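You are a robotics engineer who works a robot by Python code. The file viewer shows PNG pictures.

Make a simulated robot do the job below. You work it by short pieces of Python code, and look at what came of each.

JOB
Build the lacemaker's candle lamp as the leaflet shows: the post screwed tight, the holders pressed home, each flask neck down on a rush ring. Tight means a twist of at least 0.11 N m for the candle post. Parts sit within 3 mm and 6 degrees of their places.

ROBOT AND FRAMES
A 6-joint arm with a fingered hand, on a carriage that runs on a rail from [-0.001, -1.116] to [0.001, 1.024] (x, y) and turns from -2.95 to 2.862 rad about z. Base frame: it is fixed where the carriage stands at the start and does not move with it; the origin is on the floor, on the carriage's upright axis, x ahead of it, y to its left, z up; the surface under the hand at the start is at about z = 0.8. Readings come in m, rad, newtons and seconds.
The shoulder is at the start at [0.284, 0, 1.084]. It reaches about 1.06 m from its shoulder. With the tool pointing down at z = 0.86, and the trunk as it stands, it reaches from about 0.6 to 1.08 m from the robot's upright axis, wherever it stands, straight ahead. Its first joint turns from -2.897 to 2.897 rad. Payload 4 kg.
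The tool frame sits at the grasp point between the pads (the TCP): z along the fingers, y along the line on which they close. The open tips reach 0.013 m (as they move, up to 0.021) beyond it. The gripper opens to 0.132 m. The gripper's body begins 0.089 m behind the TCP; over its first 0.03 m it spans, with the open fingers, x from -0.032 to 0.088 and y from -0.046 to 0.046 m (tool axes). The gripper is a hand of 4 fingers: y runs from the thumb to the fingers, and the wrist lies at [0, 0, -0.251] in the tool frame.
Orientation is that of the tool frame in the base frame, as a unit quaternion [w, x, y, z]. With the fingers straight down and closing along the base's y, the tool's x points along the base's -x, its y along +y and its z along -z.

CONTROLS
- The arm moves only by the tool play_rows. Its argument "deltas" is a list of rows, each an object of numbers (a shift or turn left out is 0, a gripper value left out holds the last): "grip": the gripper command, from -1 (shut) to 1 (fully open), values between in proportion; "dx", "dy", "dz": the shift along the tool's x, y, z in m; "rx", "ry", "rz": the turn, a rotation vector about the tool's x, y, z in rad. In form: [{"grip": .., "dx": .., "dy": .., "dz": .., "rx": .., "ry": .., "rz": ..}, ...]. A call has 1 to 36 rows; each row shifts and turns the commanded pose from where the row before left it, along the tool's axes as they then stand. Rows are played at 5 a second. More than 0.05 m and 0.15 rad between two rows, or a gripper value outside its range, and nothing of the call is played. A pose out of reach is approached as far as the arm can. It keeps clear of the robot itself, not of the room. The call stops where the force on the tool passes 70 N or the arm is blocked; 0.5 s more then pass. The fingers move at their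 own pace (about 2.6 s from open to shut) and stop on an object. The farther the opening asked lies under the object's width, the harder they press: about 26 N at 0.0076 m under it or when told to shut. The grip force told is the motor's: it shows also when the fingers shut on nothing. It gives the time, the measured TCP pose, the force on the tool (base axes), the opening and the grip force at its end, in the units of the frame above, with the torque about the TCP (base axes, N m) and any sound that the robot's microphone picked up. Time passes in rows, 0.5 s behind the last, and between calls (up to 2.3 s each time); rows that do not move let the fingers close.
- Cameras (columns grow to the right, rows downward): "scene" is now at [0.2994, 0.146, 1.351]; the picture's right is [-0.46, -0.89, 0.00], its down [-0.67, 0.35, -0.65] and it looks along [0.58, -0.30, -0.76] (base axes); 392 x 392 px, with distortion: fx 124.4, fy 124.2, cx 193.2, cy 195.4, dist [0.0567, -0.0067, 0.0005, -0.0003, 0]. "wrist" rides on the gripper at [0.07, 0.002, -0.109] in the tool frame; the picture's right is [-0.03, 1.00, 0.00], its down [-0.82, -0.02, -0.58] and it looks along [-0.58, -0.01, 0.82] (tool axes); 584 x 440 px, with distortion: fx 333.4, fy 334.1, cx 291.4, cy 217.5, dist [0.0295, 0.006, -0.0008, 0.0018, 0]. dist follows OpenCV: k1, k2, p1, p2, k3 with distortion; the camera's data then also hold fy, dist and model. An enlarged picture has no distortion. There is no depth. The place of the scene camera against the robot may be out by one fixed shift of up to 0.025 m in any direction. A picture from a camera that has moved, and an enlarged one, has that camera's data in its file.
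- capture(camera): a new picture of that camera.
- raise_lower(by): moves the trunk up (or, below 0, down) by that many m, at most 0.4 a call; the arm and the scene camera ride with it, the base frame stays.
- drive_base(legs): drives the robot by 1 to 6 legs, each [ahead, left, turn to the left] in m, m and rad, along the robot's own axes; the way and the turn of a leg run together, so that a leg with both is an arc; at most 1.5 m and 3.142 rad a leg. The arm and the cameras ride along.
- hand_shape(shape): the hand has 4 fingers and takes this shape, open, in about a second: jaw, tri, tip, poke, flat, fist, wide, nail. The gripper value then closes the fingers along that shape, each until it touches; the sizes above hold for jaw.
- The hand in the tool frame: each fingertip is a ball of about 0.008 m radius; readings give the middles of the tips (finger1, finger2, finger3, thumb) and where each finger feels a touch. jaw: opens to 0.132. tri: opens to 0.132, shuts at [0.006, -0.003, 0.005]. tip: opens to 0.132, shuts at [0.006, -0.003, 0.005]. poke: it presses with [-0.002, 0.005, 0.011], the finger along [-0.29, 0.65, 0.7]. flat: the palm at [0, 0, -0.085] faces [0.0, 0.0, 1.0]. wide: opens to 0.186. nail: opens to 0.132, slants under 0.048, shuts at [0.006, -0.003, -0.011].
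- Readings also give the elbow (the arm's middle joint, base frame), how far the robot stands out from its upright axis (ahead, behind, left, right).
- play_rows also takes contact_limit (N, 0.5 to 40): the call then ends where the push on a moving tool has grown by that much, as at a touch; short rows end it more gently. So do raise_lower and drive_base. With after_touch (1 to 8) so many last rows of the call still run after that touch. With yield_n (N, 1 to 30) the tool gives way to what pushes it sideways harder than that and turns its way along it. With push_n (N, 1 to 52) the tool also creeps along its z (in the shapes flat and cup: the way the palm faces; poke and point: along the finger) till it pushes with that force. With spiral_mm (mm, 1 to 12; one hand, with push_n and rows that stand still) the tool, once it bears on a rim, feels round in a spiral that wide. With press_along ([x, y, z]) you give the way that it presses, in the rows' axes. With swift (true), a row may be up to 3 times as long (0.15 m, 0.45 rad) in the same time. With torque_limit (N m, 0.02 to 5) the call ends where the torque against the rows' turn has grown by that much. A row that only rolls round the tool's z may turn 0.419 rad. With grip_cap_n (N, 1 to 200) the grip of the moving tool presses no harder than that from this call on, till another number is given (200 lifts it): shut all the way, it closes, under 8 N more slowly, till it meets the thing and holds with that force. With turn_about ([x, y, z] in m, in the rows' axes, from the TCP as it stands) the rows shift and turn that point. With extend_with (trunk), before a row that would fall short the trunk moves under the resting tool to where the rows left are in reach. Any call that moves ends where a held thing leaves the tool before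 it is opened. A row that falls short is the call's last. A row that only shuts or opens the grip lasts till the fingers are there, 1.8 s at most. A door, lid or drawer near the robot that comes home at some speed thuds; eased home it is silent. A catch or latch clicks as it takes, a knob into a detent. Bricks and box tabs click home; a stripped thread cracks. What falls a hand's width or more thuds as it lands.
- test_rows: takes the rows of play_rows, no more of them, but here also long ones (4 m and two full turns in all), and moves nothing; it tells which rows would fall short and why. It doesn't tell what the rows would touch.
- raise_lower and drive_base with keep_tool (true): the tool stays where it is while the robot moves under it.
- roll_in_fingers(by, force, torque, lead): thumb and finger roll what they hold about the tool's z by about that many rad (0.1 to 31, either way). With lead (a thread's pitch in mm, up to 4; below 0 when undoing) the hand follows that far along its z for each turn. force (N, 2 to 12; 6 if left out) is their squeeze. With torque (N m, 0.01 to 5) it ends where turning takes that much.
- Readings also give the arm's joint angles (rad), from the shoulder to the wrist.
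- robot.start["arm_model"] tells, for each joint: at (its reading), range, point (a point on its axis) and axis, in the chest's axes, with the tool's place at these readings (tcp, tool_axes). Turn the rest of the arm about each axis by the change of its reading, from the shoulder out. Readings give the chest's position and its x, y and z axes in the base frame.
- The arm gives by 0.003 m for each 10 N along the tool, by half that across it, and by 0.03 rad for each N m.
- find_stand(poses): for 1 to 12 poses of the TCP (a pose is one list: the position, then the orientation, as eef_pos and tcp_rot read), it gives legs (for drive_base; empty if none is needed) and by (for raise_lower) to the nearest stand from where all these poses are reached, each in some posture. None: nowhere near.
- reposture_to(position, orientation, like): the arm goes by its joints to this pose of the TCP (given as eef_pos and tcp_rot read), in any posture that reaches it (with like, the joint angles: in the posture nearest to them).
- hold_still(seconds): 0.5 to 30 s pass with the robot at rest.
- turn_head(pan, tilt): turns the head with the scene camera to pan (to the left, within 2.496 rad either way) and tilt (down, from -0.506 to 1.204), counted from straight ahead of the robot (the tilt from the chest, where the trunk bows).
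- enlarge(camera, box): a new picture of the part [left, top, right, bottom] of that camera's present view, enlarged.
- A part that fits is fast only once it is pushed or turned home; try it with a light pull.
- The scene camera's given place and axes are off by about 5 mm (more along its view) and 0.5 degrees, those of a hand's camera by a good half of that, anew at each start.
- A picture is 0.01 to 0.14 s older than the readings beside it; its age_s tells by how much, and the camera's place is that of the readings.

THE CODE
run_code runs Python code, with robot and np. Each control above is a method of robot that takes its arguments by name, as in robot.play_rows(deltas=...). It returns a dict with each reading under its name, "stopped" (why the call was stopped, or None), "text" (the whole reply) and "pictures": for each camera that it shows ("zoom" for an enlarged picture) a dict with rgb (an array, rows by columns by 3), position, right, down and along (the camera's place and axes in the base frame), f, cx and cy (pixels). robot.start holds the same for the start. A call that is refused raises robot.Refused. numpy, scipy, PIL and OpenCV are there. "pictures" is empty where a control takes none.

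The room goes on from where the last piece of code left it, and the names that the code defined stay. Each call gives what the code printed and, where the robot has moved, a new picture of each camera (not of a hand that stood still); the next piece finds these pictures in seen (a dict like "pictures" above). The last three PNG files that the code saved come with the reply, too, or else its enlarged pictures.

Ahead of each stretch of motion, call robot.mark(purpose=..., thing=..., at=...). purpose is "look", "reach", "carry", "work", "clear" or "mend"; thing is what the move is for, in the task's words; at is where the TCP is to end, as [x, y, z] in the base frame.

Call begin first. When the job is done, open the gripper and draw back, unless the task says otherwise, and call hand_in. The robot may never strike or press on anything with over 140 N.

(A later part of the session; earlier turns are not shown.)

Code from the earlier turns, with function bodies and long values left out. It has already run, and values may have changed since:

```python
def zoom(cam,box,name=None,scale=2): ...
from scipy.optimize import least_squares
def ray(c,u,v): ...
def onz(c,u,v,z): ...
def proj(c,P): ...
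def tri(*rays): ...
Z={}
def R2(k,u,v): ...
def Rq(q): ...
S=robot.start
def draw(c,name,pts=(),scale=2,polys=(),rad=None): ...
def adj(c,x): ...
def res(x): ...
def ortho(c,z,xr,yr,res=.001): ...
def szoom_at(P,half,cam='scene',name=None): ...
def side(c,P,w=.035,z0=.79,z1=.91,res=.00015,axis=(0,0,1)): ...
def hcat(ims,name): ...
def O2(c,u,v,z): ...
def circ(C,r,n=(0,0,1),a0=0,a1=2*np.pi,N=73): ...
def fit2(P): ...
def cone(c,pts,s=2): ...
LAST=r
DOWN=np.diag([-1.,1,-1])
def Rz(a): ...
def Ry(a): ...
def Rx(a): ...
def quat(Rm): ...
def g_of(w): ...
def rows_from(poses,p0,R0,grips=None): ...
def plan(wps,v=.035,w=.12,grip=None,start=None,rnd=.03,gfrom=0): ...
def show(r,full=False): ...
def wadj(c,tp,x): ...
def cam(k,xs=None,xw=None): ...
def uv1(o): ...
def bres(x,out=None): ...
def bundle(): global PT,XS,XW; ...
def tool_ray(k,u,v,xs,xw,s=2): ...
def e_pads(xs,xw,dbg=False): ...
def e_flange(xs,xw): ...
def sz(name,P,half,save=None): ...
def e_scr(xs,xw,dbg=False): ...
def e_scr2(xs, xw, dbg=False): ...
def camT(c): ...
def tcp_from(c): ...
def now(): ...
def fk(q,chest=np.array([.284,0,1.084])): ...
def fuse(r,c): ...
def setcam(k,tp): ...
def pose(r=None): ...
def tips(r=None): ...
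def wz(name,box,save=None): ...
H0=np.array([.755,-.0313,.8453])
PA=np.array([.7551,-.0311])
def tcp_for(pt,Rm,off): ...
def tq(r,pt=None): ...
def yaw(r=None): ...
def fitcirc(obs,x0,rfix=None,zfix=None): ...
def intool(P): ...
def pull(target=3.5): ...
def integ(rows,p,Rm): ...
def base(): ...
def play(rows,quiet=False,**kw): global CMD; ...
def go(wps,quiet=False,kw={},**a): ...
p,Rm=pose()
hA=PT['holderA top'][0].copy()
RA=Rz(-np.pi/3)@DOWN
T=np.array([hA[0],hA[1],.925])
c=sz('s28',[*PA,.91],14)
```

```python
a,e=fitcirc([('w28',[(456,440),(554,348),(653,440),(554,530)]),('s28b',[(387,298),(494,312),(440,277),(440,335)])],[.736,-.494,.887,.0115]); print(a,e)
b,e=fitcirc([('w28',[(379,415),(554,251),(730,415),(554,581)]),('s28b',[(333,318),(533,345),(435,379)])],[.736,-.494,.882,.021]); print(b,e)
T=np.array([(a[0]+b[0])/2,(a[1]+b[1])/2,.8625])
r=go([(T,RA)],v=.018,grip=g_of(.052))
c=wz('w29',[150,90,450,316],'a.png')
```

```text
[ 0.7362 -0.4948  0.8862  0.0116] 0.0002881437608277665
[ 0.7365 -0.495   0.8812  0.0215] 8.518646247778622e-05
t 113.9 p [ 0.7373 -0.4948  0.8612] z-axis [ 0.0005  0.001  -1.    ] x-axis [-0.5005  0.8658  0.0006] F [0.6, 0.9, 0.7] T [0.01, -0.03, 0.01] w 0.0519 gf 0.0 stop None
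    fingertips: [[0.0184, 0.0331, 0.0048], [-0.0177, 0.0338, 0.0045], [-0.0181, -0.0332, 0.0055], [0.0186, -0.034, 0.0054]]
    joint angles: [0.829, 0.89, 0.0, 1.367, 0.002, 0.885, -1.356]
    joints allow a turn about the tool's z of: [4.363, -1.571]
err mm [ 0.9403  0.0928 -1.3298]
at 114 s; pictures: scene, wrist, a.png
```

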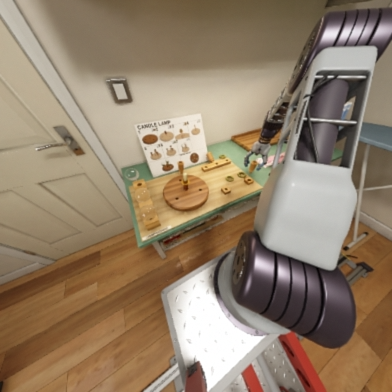

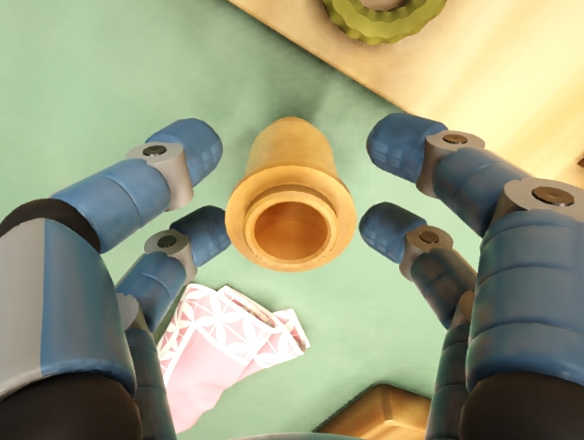

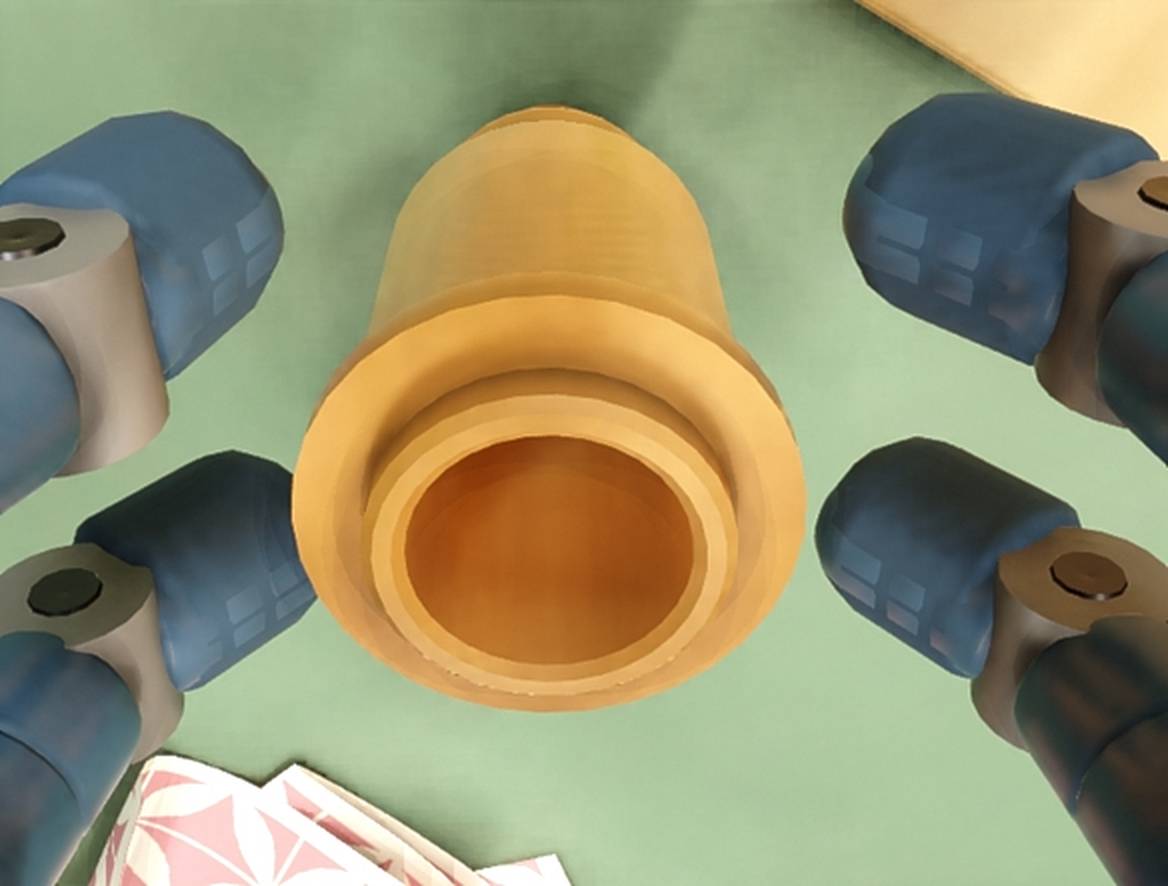

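```python
b,e=fitcirc([('w29',[(292,500),(550,294),(806,500),(550,712)])],[.736,-.494,.882,.021],rfix=.0214); print(b,e,intool(b))
a,e=fitcirc([('w29',[(405,550),(550,435),(694,550),(550,665)])],[.736,-.494,.887,.0115],rfix=.0116); print(a,e,intool(a))
t=(intool(a)+intool(b))/2
r=play([dict(dx=t[0]-.0002,dy=t[1]-.0007),{},dict(grip=-1)]+[dict(grip=-1)]*4,grip_cap_n=200)
c=wz('w30',[150,90,450,316],'a.png'); c=sz('s30',[hA[0],hA[1],.85],14); side(c,a,z0=.79,z1=.91).save('b.png')
```

```text
[ 0.7355 -0.4949  0.8822  0.0214] 3.129839370202142e-05 [ 0.0009 -0.0016 -0.0211]
[ 0.7352 -0.4943  0.8872  0.0116] 1.5105427367240187e-05 [ 0.0014 -0.0015 -0.026 ]
t 116.8 p [ 0.7343 -0.4949  0.8609] z-axis [ 0.0007  0.0016 -1.    ] x-axis [-0.5001  0.866   0.001 ] F [0.4, -0.2, -0.1] T [0.0, -0.01, -0.05] w 0.0134 gf 26.4 stop None
    mean force: [-0.01, -0.08, 0.14]
    fingertips: [[0.0177, 0.0126, 0.0038], [-0.0182, 0.0107, 0.0042], [-0.0185, -0.0119, 0.0037], [0.019, -0.0102, 0.0026]]
    touch: [[0.0129, 0.0097, 0.0055], [-0.0142, 0.0079, 0.0052], [-0.0137, -0.0088, 0.0056], [0.0153, -0.0079, 0.0028]]
    joint angles: [0.833, 0.887, 0.0, 1.375, 0.002, 0.88, -1.358]
    joints allow a turn about the tool's z of: [4.363, -1.571]
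Traceback (most recent call last):
  File "code63", line 6, in <module>
    c=wz('w30',[150,90,450,316],'a.png'); c=sz('s30',[hA[0],hA[1],.85],14); side(c,a,z0=.79,z1=.91).save('b.png')
                                                                            ~~~~^^^^^^^^^^^^^^^^^^^
  File "code9", line 12, in side
    h=np.cross(P-c['position'],a); h/=np.linalg.norm(h)
               ~^~~~~~~~~~~~~~
ValueError: operands could not be broadcast together with shapes (4,) (3,)
at 117 s; pictures: scene, wrist, a.png
```

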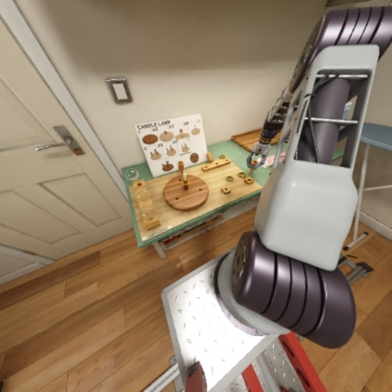

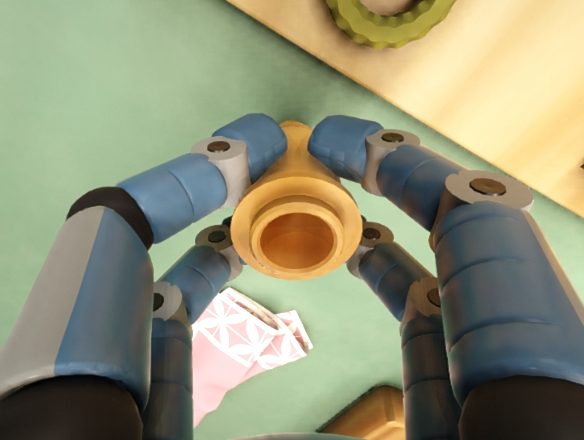

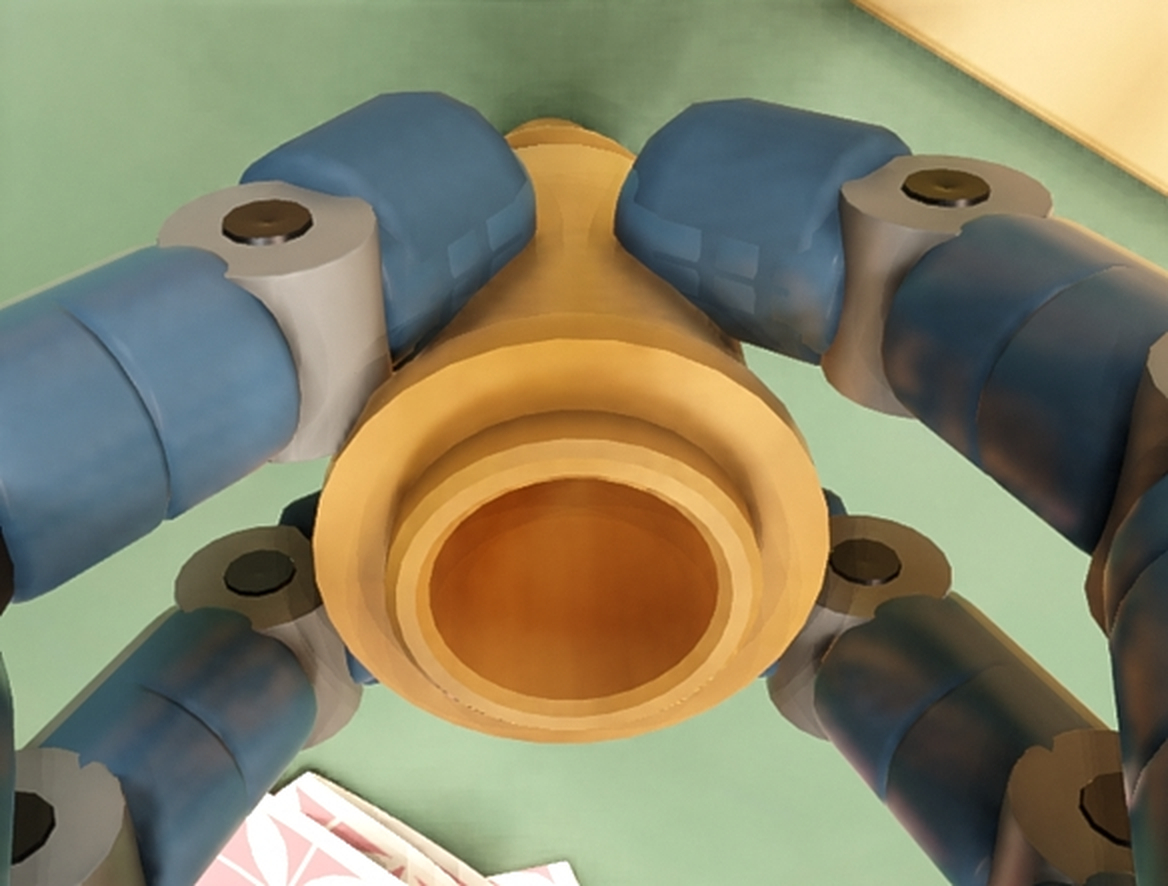

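```python
p,Rm=pose()
a,e=fitcirc([('w30',[(430,590),(575,477),(719,590),(575,700)])],[.736,-.494,.887,.0115],rfix=.0116); print('bore',a,e,intool(a))
b,e=fitcirc([('w30',[(314,540),(572,338),(829,540),(572,743)])],[.736,-.494,.882,.021],rfix=.0214); print('flange',b,e,intool(b))
print('foot if unmoved',intool([.7358,-.4947,.801]))
HL=onz(cam('s5b'),*uv1((0,256,533)),.8454); HR=onz(cam('s5b'),*uv1((0,608,400)),.8454); HF=PT['hfar'][0]
print(HL,HR,HF,onz(cam('w8'),*uv1((0,472,747)),.8454),onz(cam('w14'),*uv1((0,772,774)),.8454))
for H in(HL,HR,HF): d=H-H0; print(np.linalg.norm(d[:2]),np.degrees(np.arctan2(d[1],d[0])))
side(cam('s30'),[.7358,-.4947,.85],z0=.79,z1=.91).save('b.png')
```

```text
bore [ 0.7353 -0.496   0.8883  0.0116] 4.461277276094494e-05 [-0.0014  0.0004 -0.0274]
flange [ 0.7354 -0.4966  0.8833  0.0214] 0.000126435038913391 [-0.002   0.0002 -0.0224]
foot if unmoved [-0.0007  0.0013  0.0599]
[0.715  0.0381 0.8454] [ 0.7152 -0.1006  0.8454] [ 0.8353 -0.0317  0.8456] [ 0.714  -0.1015  0.8454] [ 0.8364 -0.0322  0.8454]
0.08010549813934834 119.94720480261589
0.07989179829351105 -119.89034926636316
0.08030839744245653 -0.27355038054916847
at 117 s; pictures: b.png
```

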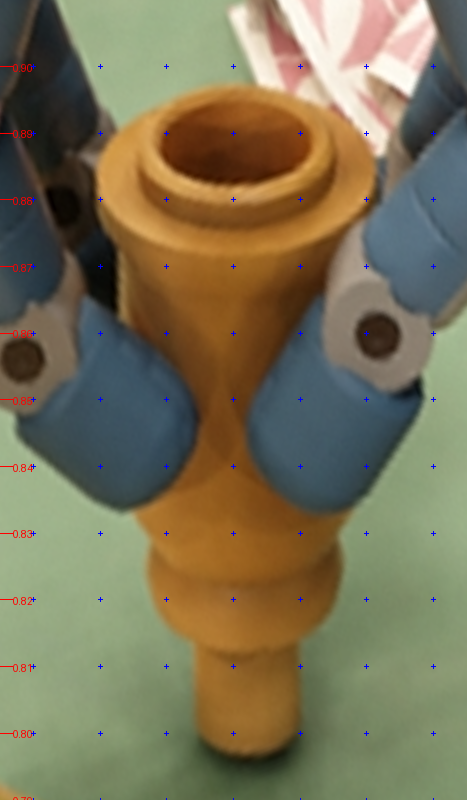

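```python
p,Rm=pose()
T=tcp_for(HL,RA,[-.0005,-.0005,0]); T[2]=.9145
robot.mark(purpose='carry',thing='flask holder',at=[T[0],T[1],.886])
wps=[([p[0],p[1],.935],RA),([.655,-.08,.94],RA),([.665,.035,.94],RA),([T[0],T[1],.935],RA),(T,RA)]
print(robot.test_rows(deltas=plan(wps))['text'])
r=go(wps,v=.035,rnd=.025)
c=wz('w31',[150,30,450,316],'a.png'); c=sz('s31',HL+[0,0,.03],14,'c.png'); side(c,HL,z0=.83,z1=.95).save('b.png')
```

```text
every row is in reach
fingertips at the last pose, as now bent (base frame): [[0.715, 0.06, 0.911], [0.731, 0.028, 0.911], [0.712, 0.017, 0.911], [0.695, 0.051, 0.912]]
t 121.7 p [0.714  0.0377 0.9151] z-axis [ 0.0011  0.0013 -1.    ] x-axis [-0.4996  0.8662  0.0006] F [-0.1, 0.7, -0.4] T [-0.01, -0.03, 0.0] w 0.0128 gf 25.6 stop None
    fingertips: [[0.0177, 0.0126, 0.0038], [-0.0182, 0.0107, 0.0042], [-0.0185, -0.0119, 0.0037], [0.019, -0.0102, 0.0026]]
    touch: [[0.0148, 0.0103, 0.007], [-0.0145, 0.0083, 0.0062], [-0.0144, -0.0094, 0.007], [0.0162, -0.0082, 0.0037]]
    joint angles: [-0.087, 0.384, 0.0, 2.192, 0.002, 0.564, -0.438]
    joints allow a turn about the tool's z of: [3.316, -2.443]
err mm [-1.1778 -1.0536  0.6016]
at 122 s; pictures: scene, wrist, a.png, c.png, b.png
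```

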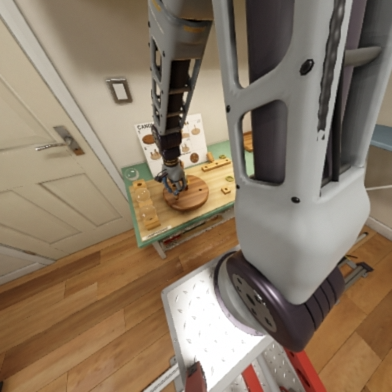

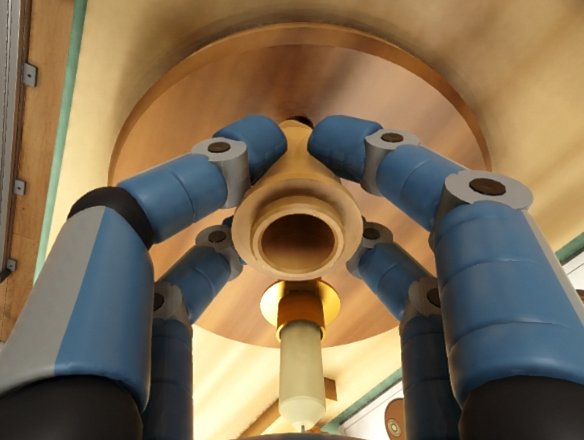

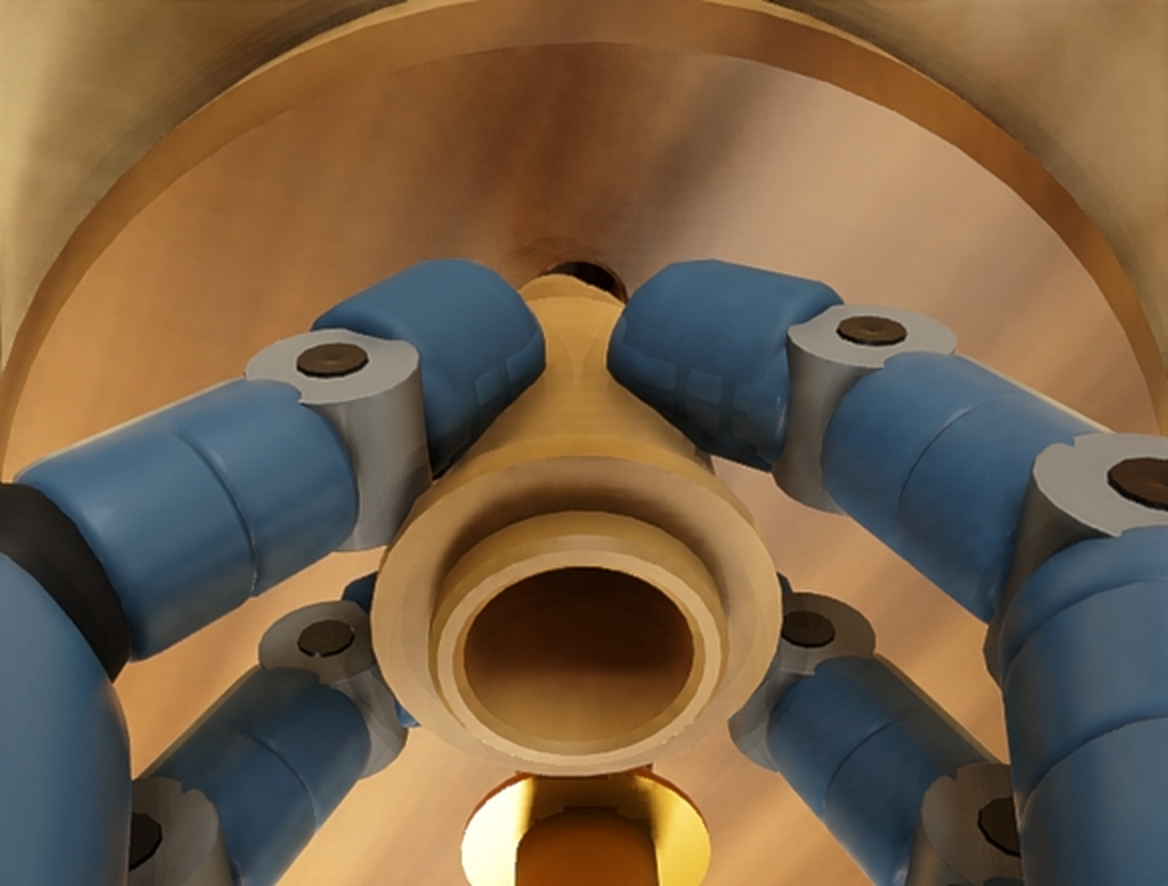

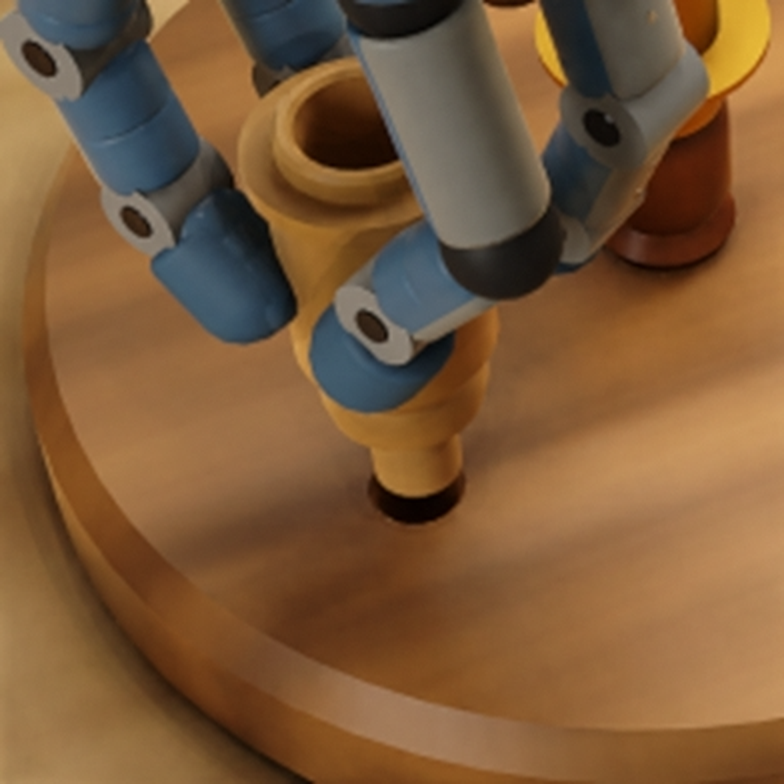

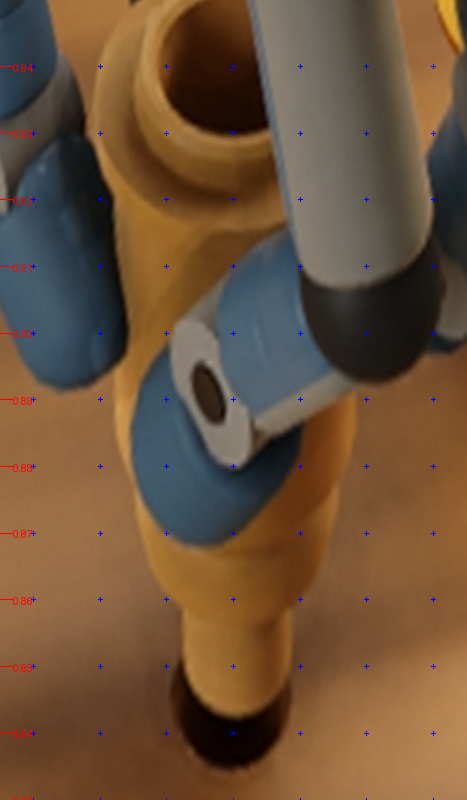

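```python
c=wz('w31z',[262,92,342,152],'a.png'); c=sz('s31z',HL+[0,0,.008],5,'b.png')
draw(cam('w31z'),'a.png',polys=[circ(HL,.009),circ(HL,.008)])
```

```text
at 122 s; pictures: b.png, a.png
```

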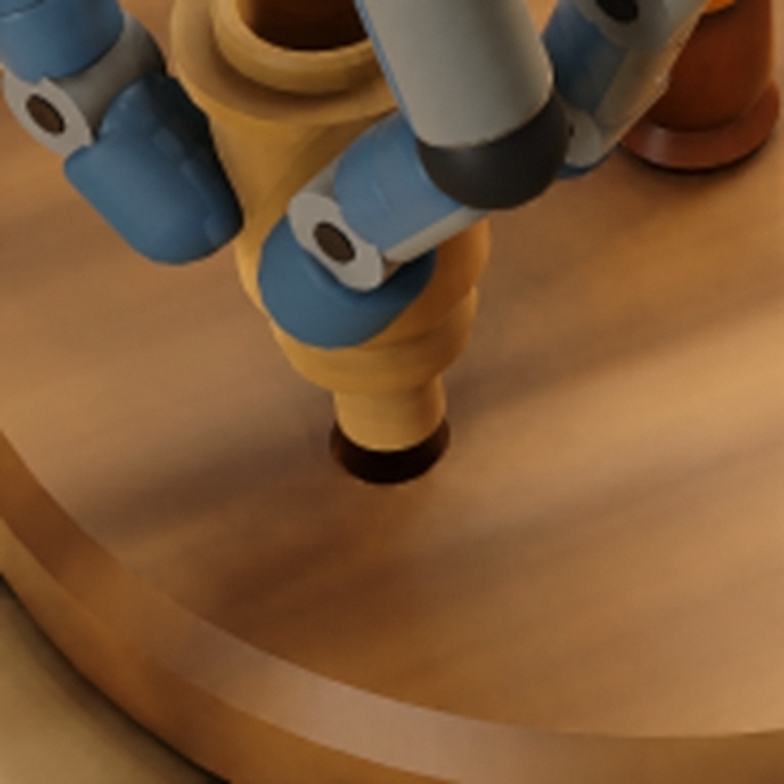

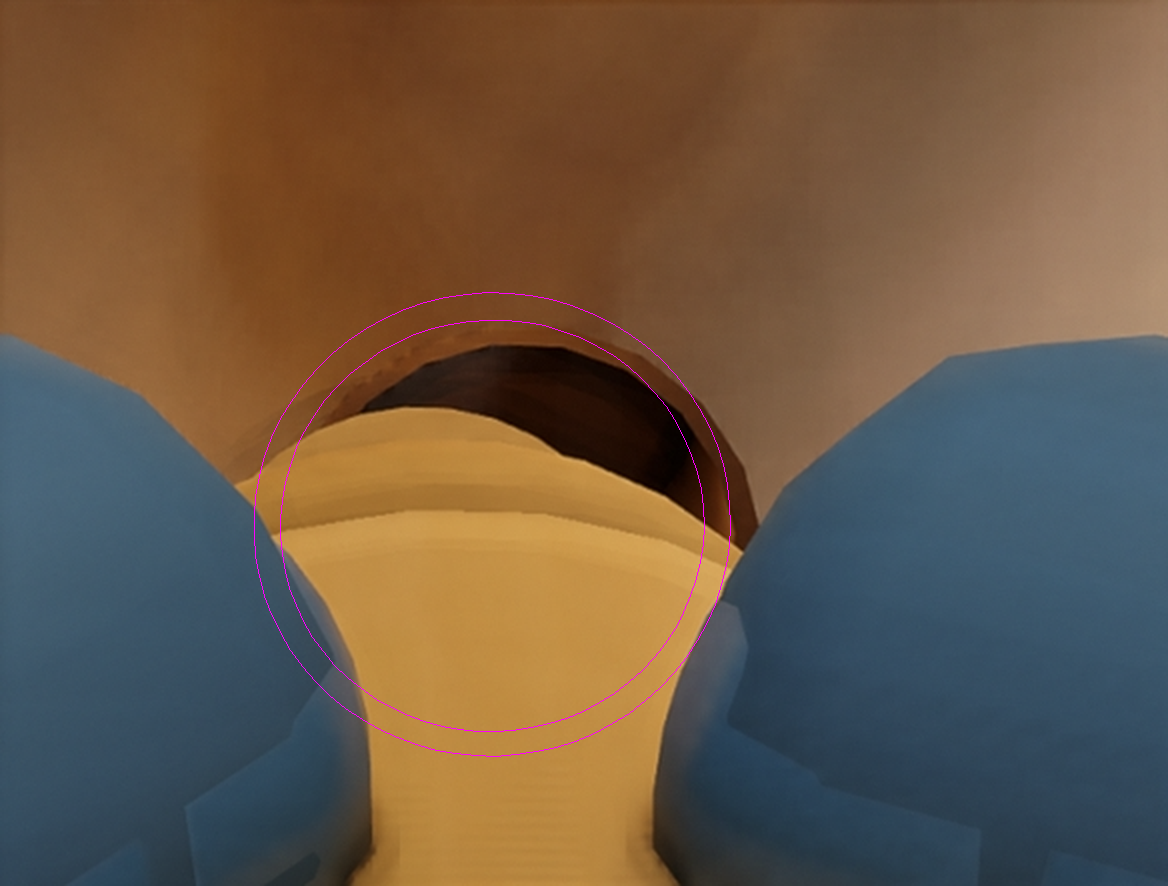

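```python
p,Rm=pose()
h,e=fitcirc([('w31z',[(760,525),(745,470),(700,400),(615,343),(525,322)])],[*HL,.009],rfix=.009,zfix=.8454); print('hole',h,e)
h2,e=fitcirc([('w31z',[(362,412),(430,364),(495,346),(565,349),(630,372),(685,420)])],[*HL,.008],rfix=.0081,zfix=.8445); print('hole inner',h2,e)
for dz in(.057,.059):
    f,e=fitcirc([('w31z',[(285,450),(345,418),(420,407),(495,420),(558,454)])],[*HL,.008],rfix=.0079,zfix=p[2]-dz); print('peg',f,e,intool(f))
f2,e=fitcirc([('w31z',[(285,450),(345,418),(420,407),(495,420),(558,454)]),('s31z',[(336,418),(392,451),(446,412)])],[*HL,.008],rfix=.0079); print('peg both',f2,e,intool(f2))
hs,e=fitcirc([('s31z',[(328,445),(388,488),(452,440)])],[*HL,.008],rfix=.009,zfix=.8454); print('hole scene',hs,e)
```

```text
hole [0.7166 0.0377 0.8454 0.009 ] 7.40504508351357e-05
hole inner [0.7165 0.0375 0.8445 0.0081] 3.8801709940699744e-05
peg [0.712  0.0378 0.8581 0.0079] 2.4900268071826465e-05 [ 0.001  -0.0018  0.057 ]
peg [0.7123 0.0372 0.8561 0.0079] 2.1287980334225298e-05 [ 0.0004 -0.0018  0.059 ]
peg both [0.7129 0.0374 0.8547 0.0079] 0.0010470663977740872 [ 0.0002 -0.0013  0.0604]
hole scene [0.7144 0.0386 0.8454 0.009 ] 0.00038820004172222117
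at 122 s; pictures: none, as the robot has not moved
```

```python
p,Rm=pose(); T=p+[.004,0,0]
ps=[(np.array([T[0],T[1],z]),RA) for z in np.r_[.911,.908,np.arange(.905,.884,-.002)]]
r=play(rows_from(ps,p,Rm),contact_limit=4); print(pose()[0])
c=sz('s32',HL+[0,0,.03],14); side(c,HL,z0=.82,z1=.94).save('b.png')
```

```text
t 124.6 p [0.7176 0.0378 0.8909] z-axis [-0.0013 -0.0053 -1.    ] x-axis [-0.5006  0.8657 -0.004 ] F [0.0, -0.6, -0.4] T [-0.07, -0.03, 0.02] w 0.0129 gf 26.1 stop stopped in row 12: the force on the tool changed by as much as was asked; the commanded pose now lies on the row's line, as far along as the tool got
    fingertips: [[0.0177, 0.0126, 0.0038], [-0.0182, 0.0107, 0.0042], [-0.0185, -0.0119, 0.0037], [0.0202, -0.0112, 0.004]]
    touch: [[0.0133, 0.009, 0.0062], [-0.0148, 0.0077, 0.0064], [-0.0131, -0.0087, 0.0079], [0.0163, -0.0082, 0.0038]]
    joint angles: [-0.091, 0.44, 0.0, 2.19, -0.009, 0.513, -0.426]
    joints allow a turn about the tool's z of: [3.316, -2.443]
    stopped in row 12: the force on the tool changed by as much as was asked; the commanded pose now lies on the row's line, as far along as the tool got
[0.7176 0.0378 0.8909]
at 125 s; pictures: scene, wrist, b.png
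```

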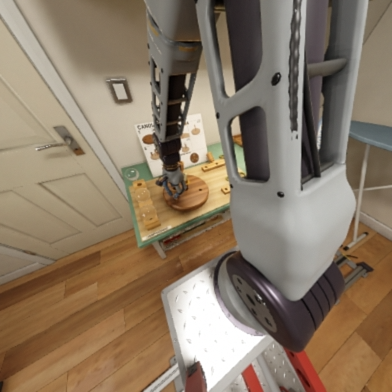

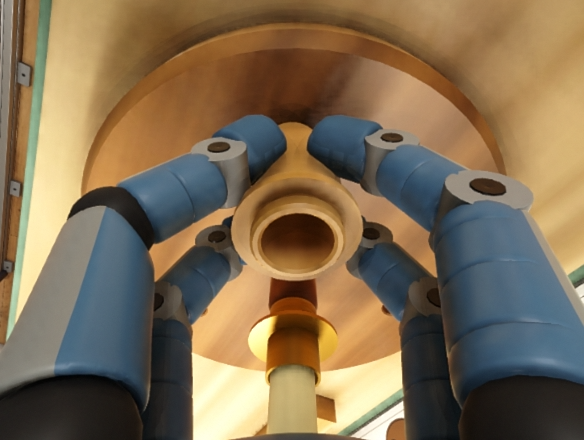

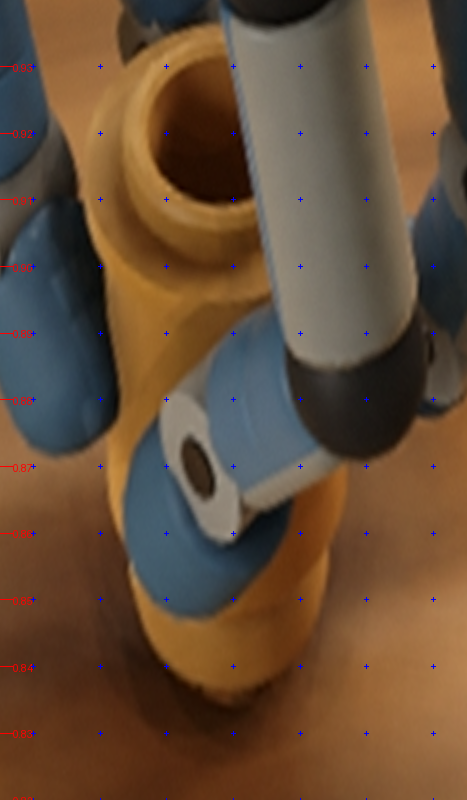

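```python
robot.mark(purpose='work',thing='flask holder',at=[.716,.038,.885])
p,Rm=pose(); d=Rm.T@np.array([-.0012,0,0])
r=play([dict(dx=d[0],dy=d[1])]+[{}]*8,push_n=20); print(pose()[0])
c=sz('s33',HL+[0,0,.03],14); hcat([side(cam('s32'),HL,z0=.82,z1=.94),side(c,HL,z0=.82,z1=.94)],'b.png')
```

```text
t 126.5 p [0.7179 0.0383 0.8837] z-axis [ 0.0077 -0.0039 -1.    ] x-axis [-0.503   0.8642 -0.0072] F [-3.2, -0.8, 18.6] T [0.0, -0.08, 0.09] w 0.0133 gf 25.7 stop None
    mean force: [-2.57, -0.85, 15.03]
    fingertips: [[0.0186, 0.0125, 0.0032], [-0.0183, 0.0092, 0.0037], [-0.0184, -0.0138, 0.005], [0.0206, -0.0092, 0.0032]]
    touch: [[0.0133, 0.0091, 0.0069], [-0.0142, 0.0066, 0.0065], [-0.0145, -0.01, 0.0071], [0.0168, -0.0075, 0.0023]]
    joint angles: [-0.091, 0.454, 0.0, 2.197, -0.009, 0.483, -0.428]
    joints allow a turn about the tool's z of: [3.316, -2.443]
    heard: snap
[0.7179 0.0383 0.8837]
at 127 s; pictures: scene, wrist, b.png
```

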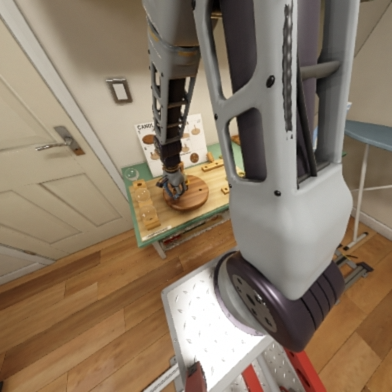

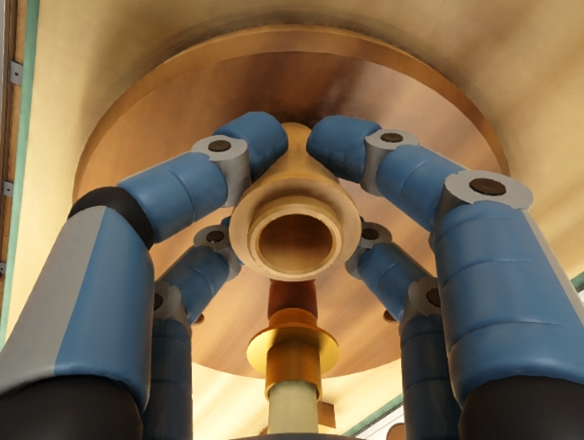

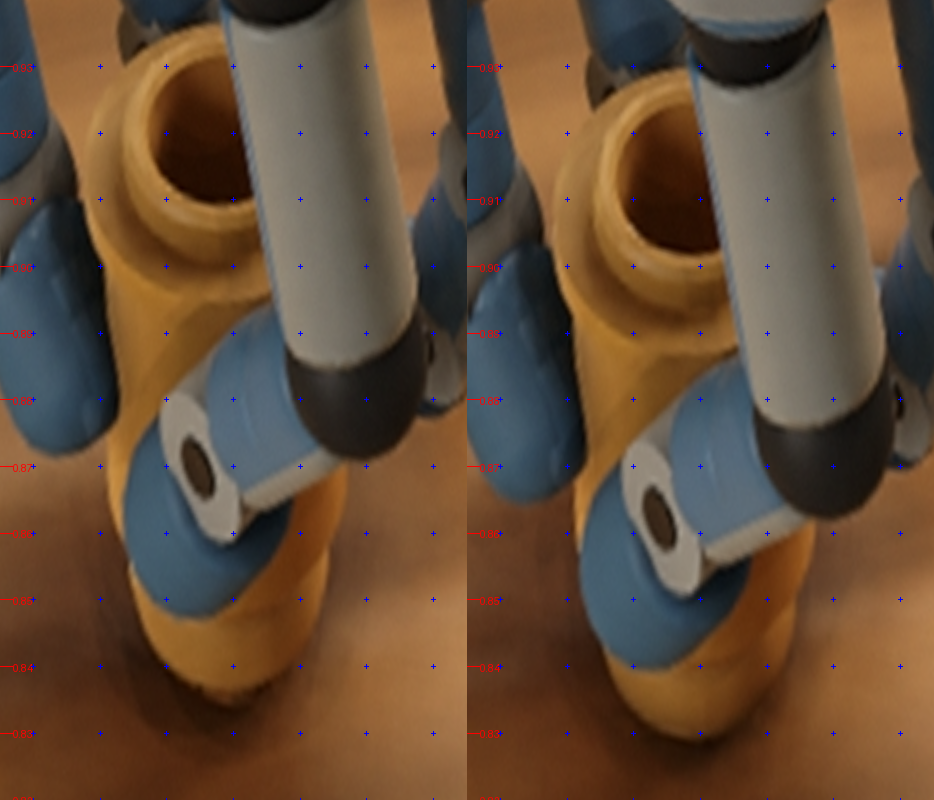

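```python
def pull(dirw=(0,0,1),target=3.5,lat=True):
    dirw=np.array(dirw,float); Fv=np.array(LAST['ft_force']); F=Fv@dirw
    for i in range(4):
        step=max(.001,(F+target)*(.00034 if i==0 else .00042)); Rm=pose()[1]
        w=dirw*step
        if i==0 and lat: w=w+(Fv-F*dirw)*.00025
        d=Rm.T@w; n=int(np.ceil(step/.004))
        r=play([dict(dx=d[0]/n,dy=d[1]/n,dz=d[2]/n)]*n+[{},{}],quiet=True); Fv=np.array(r['mean force']); F=Fv@dirw
        print('pull step',round(step,4),'F',Fv,'p',pose()[0],[l for l in r['text'].split('\n') if 'heard' in l])
        if F<-target*.7: break
    return r
r=pull()
c=sz('s34',HL+[0,0,.03],14); hcat([side(cam('s33'),HL,z0=.82,z1=.94),side(c,HL,z0=.82,z1=.94)],'b.png')
```

```text
pull step 0.0075 F [ 1.95  1.16 -0.14] p [0.7169 0.0382 0.8843] []
pull step 0.0014 F [ 2.84 -0.9  -3.26] p [0.7165 0.0384 0.8843] []
at 128 s; pictures: scene, wrist, b.png
```

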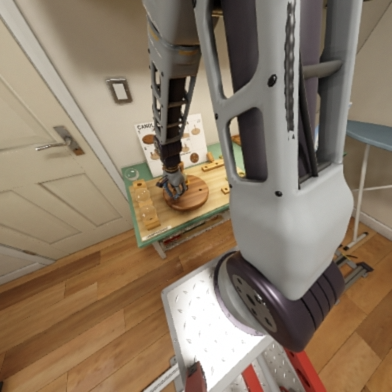

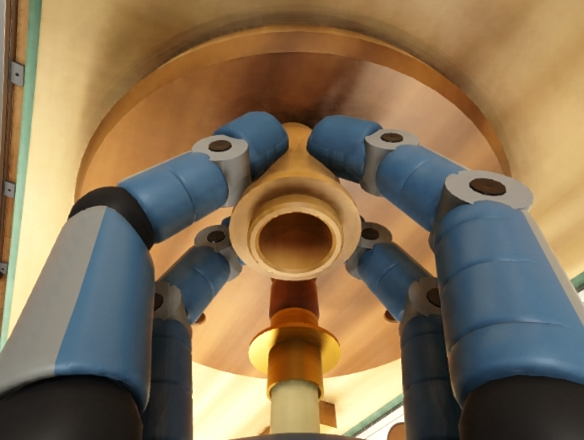

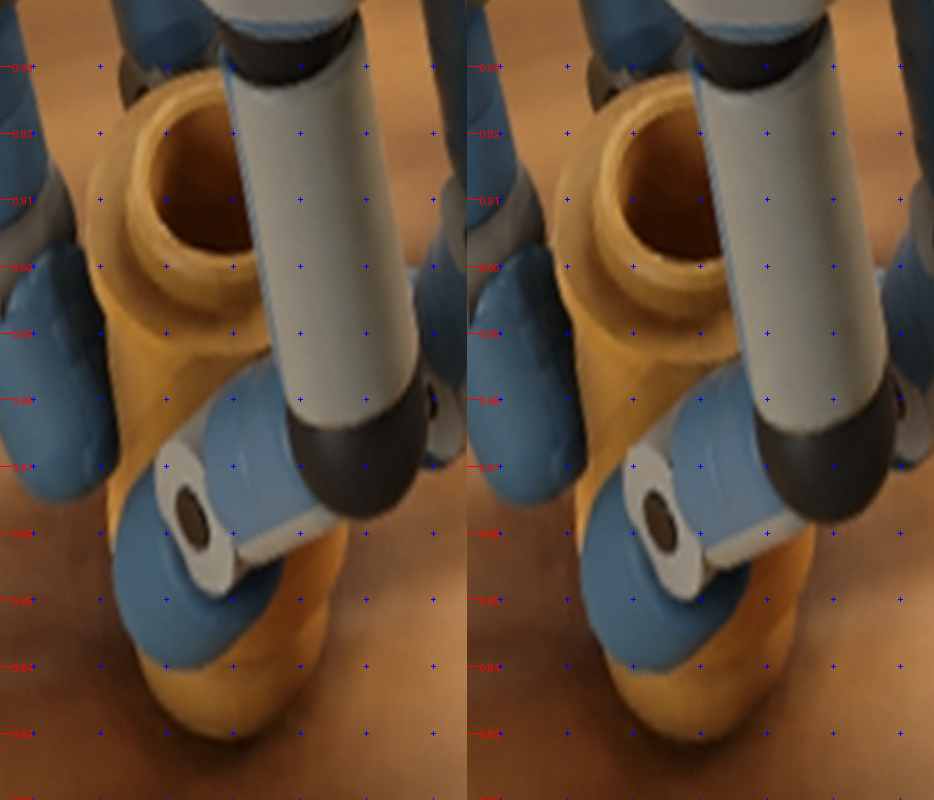

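```python
Z['w0_full']=dict(S['pictures']['wrist']); setcam('w0_full',pose(S))
Pc,e=tri(ray(cam('w0_full'),447,315),ray(cam('w22_full'),274,282)); print('drawing centre',Pc,e)
print('bottom edge',onz(cam('w22_full'),300,222,.802),onz(cam('w0_full'),420,289,.802))
Z['s_leaf']=zoom('scene',[130,105,215,190],'a.png')
hC=O2(cam('s_base'),328,153,.81); print(hC)
c=sz('s35',[.933,-.078,.86],12,'b.png')
```

```text
drawing centre [ 1.0063 -0.2128  0.8459] [0.00015776615230213729, 0.00015776615230224912]
bottom edge [ 0.9878 -0.1936  0.802 ] [ 0.9866 -0.25    0.802 ]
[ 0.9346 -0.079   0.81  ]
at 128 s; pictures: a.png, b.png
```

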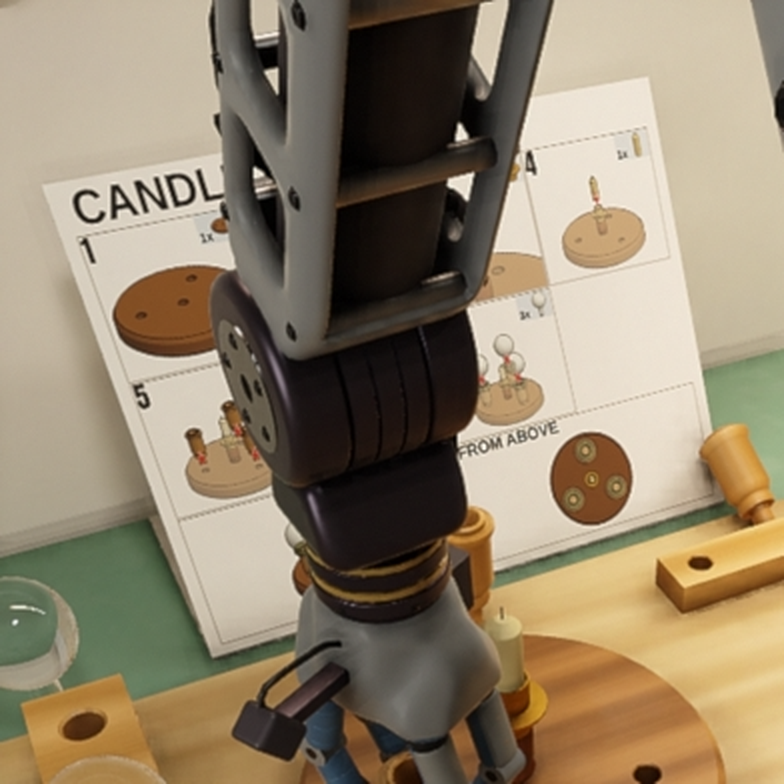

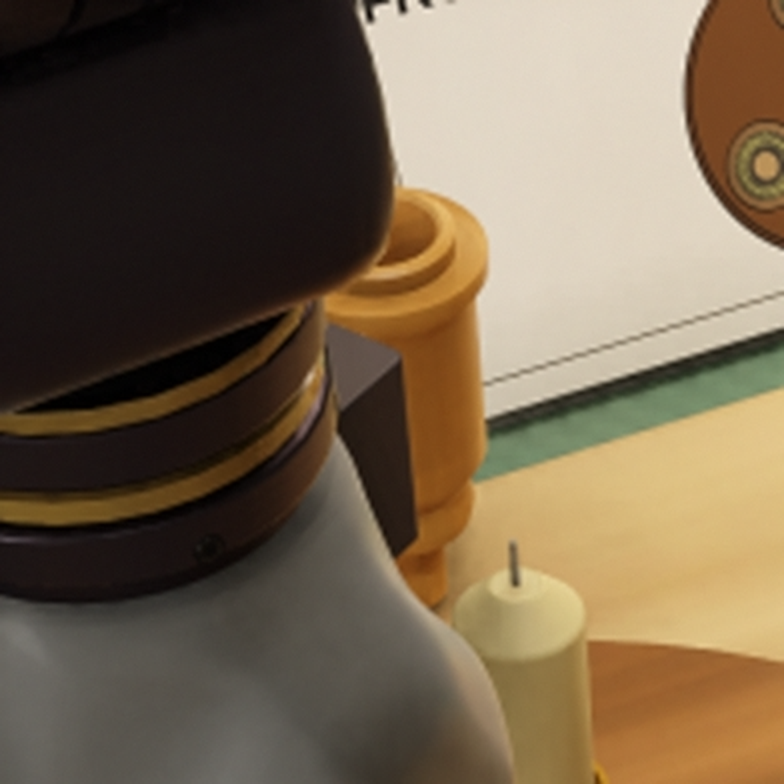

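```python
robot.mark(purpose='clear',thing='flask holder',at=[.716,.038,.99])
r=play([dict(grip=g_of(.054),dz=.001),dict(grip=g_of(.054))],quiet=True)
p,Rm=pose(); CMD=None
RC=Rz(-np.pi)@DOWN
robot.mark(purpose='reach',thing='flask holder',at=[hC[0],hC[1],.871])
T=np.array([hC[0],hC[1],.935])
wps=[([p[0],p[1],.965],RA),([p[0]+.01,p[1],1.005],Rz(-1.2)@DOWN),([T[0]-.03,T[1]+.015,1.005],Rz(-2.85)@DOWN),(T+[0,0,.02],RC),(T,RC)]
print(robot.test_rows(deltas=plan(wps,w=.14))['text'])
r=go(wps,v=.04,w=.14,rnd=.02)
c=wz('w36',[150,40,450,266],'a.png'); c=sz('s36',HL+[0,0,.03],14); side(c,HL,z0=.82,z1=.94).save('c.png'); sz('s36b',[hC[0],hC[1],.87],14,'b.png');
```

```text
every row is in reach
fingertips at the last pose, as now bent (base frame): [[0.954, -0.095, 0.931], [0.918, -0.093, 0.931], [0.918, -0.063, 0.931], [0.957, -0.065, 0.931]]
t 133.6 p [ 0.9349 -0.0802  0.9372] z-axis [ 0.0023  0.0044 -1.    ] x-axis [ 1.     -0.0008  0.0023] F [-0.2, -0.3, -0.1] T [0.01, 0.02, 0.0] w 0.055 gf 0.0 stop None
    fingertips: [[0.0183, 0.0353, 0.0041], [-0.0179, 0.0353, 0.0051], [-0.0183, -0.0358, 0.0051], [0.0192, -0.0357, 0.005]]
    joint angles: [0.124, 0.759, 0.0, 1.401, 0.005, 0.979, 1.445]
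    joints allow a turn about the tool's z of: [1.571, -4.363]
err mm [ 0.2765 -1.196   2.2001]
at 134 s; pictures: scene, wrist, a.png, c.png, b.png
```

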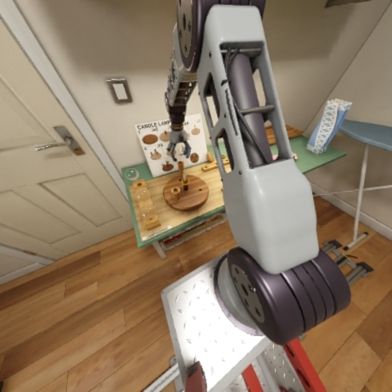

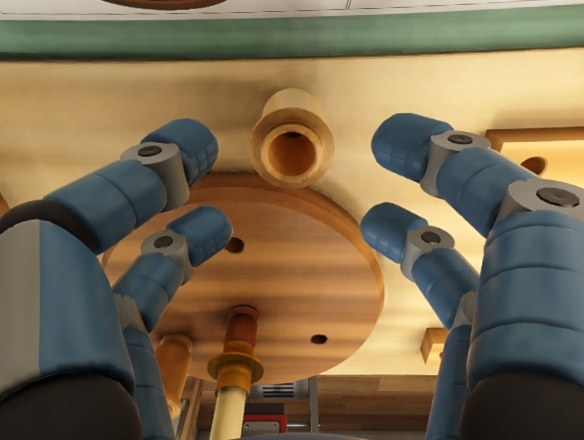

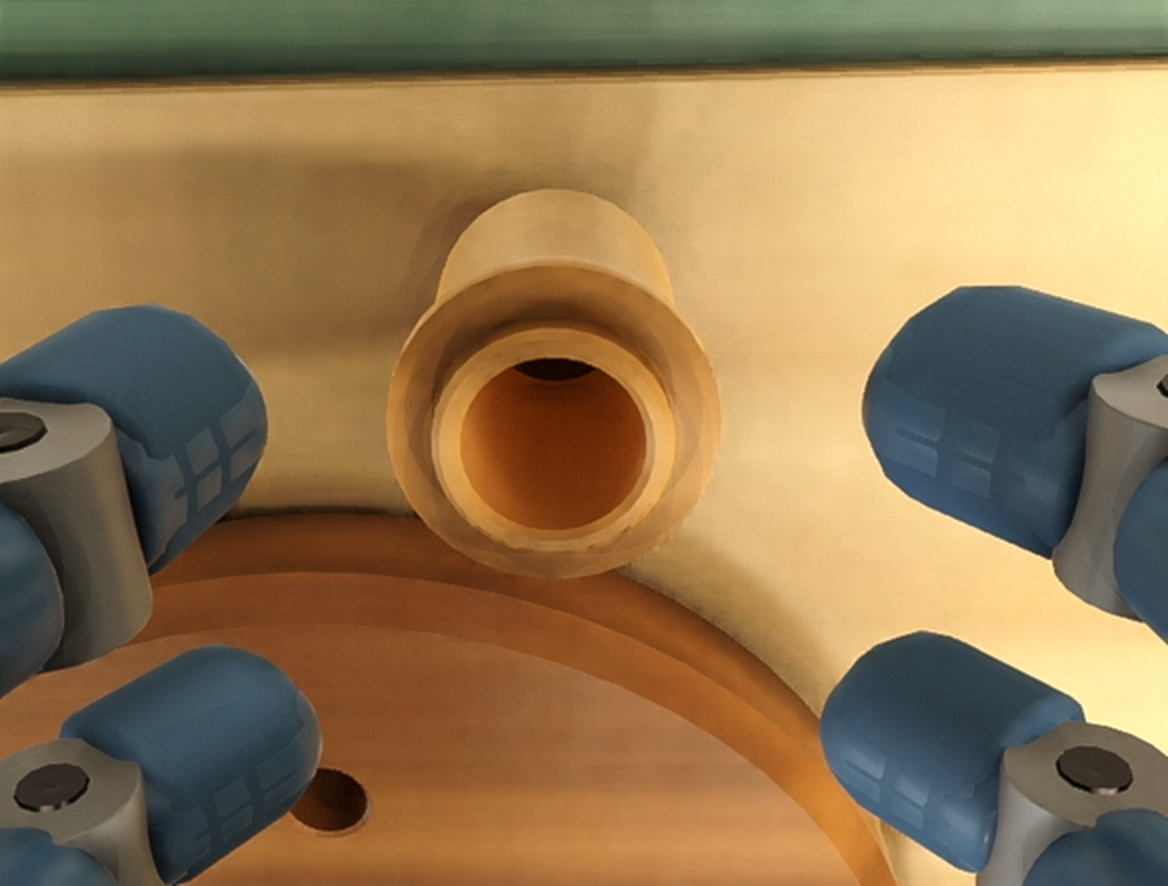

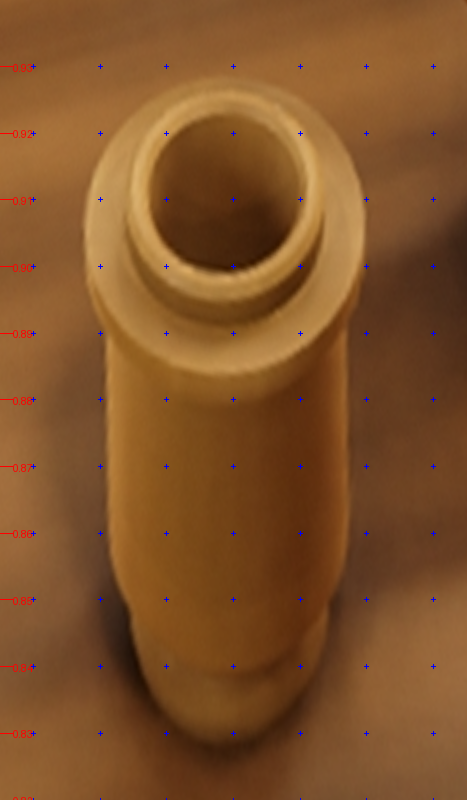

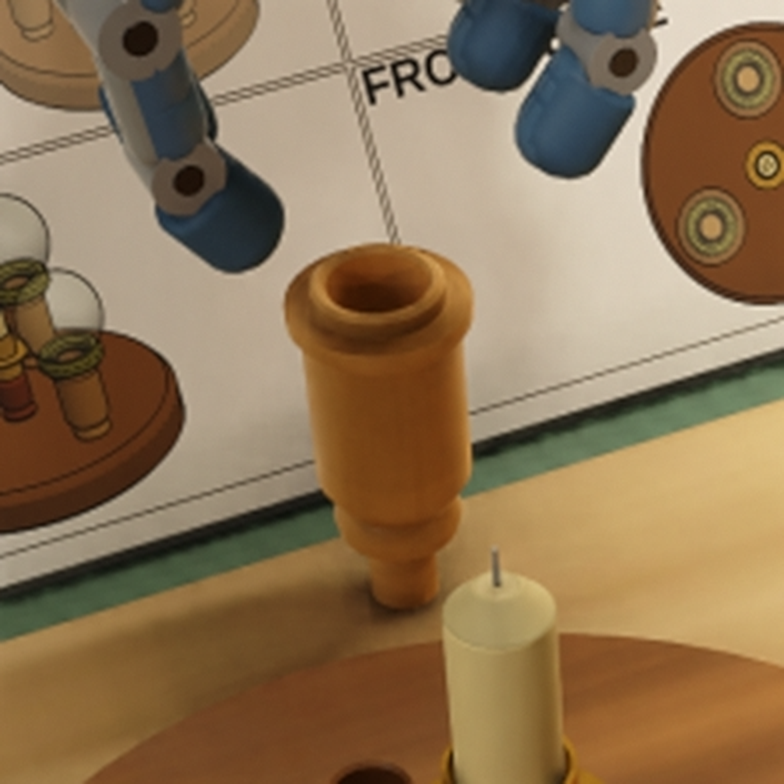

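```python
a,e=fitcirc([('w36',[(461,444),(554,357),(648,444),(554,529)]),('s36b',[(326,289),(432,278),(378,252),(380,312)])],[.935,-.079,.896,.0115]); print(a,e)
b,e=fitcirc([('w36',[(387,420),(554,265),(721,420),(554,578)]),('s36b',[(284,308),(473,292),(380,355)])],[.935,-.079,.891,.021]); print(b,e)
hC=np.array([(a[0]+b[0])/2,(a[1]+b[1])/2,.8705]); T=tcp_for(hC,RC,[0,.0003,0])
r=go([(T,RC)],v=.018,grip=g_of(.052))
c=wz('w37',[150,90,450,316],'a.png')
```

```text
[ 0.9325 -0.0788  0.8967  0.0115] 0.00024236309216281622
[ 0.9325 -0.0785  0.8926  0.021 ] 0.00029079347920308446
t 135.2 p [ 0.933  -0.0781  0.8684] z-axis [ 0.0009  0.0041 -1.    ] x-axis [ 1.     -0.      0.0009] F [-0.1, 0.3, -0.2] T [-0.01, 0.02, 0.01] w 0.0521 gf 0.1 stop None
    fingertips: [[0.0184, 0.034, 0.005], [-0.0175, 0.0343, 0.0051], [-0.0176, -0.0326, 0.0046], [0.0184, -0.0339, 0.0048]]
    joint angles: [0.122, 0.845, 0.0, 1.44, 0.005, 0.857, 1.445]
    joints allow a turn about the tool's z of: [1.571, -4.363]
err mm [ 0.4283  0.2798 -2.0693]
at 135 s; pictures: scene, wrist, a.png
```

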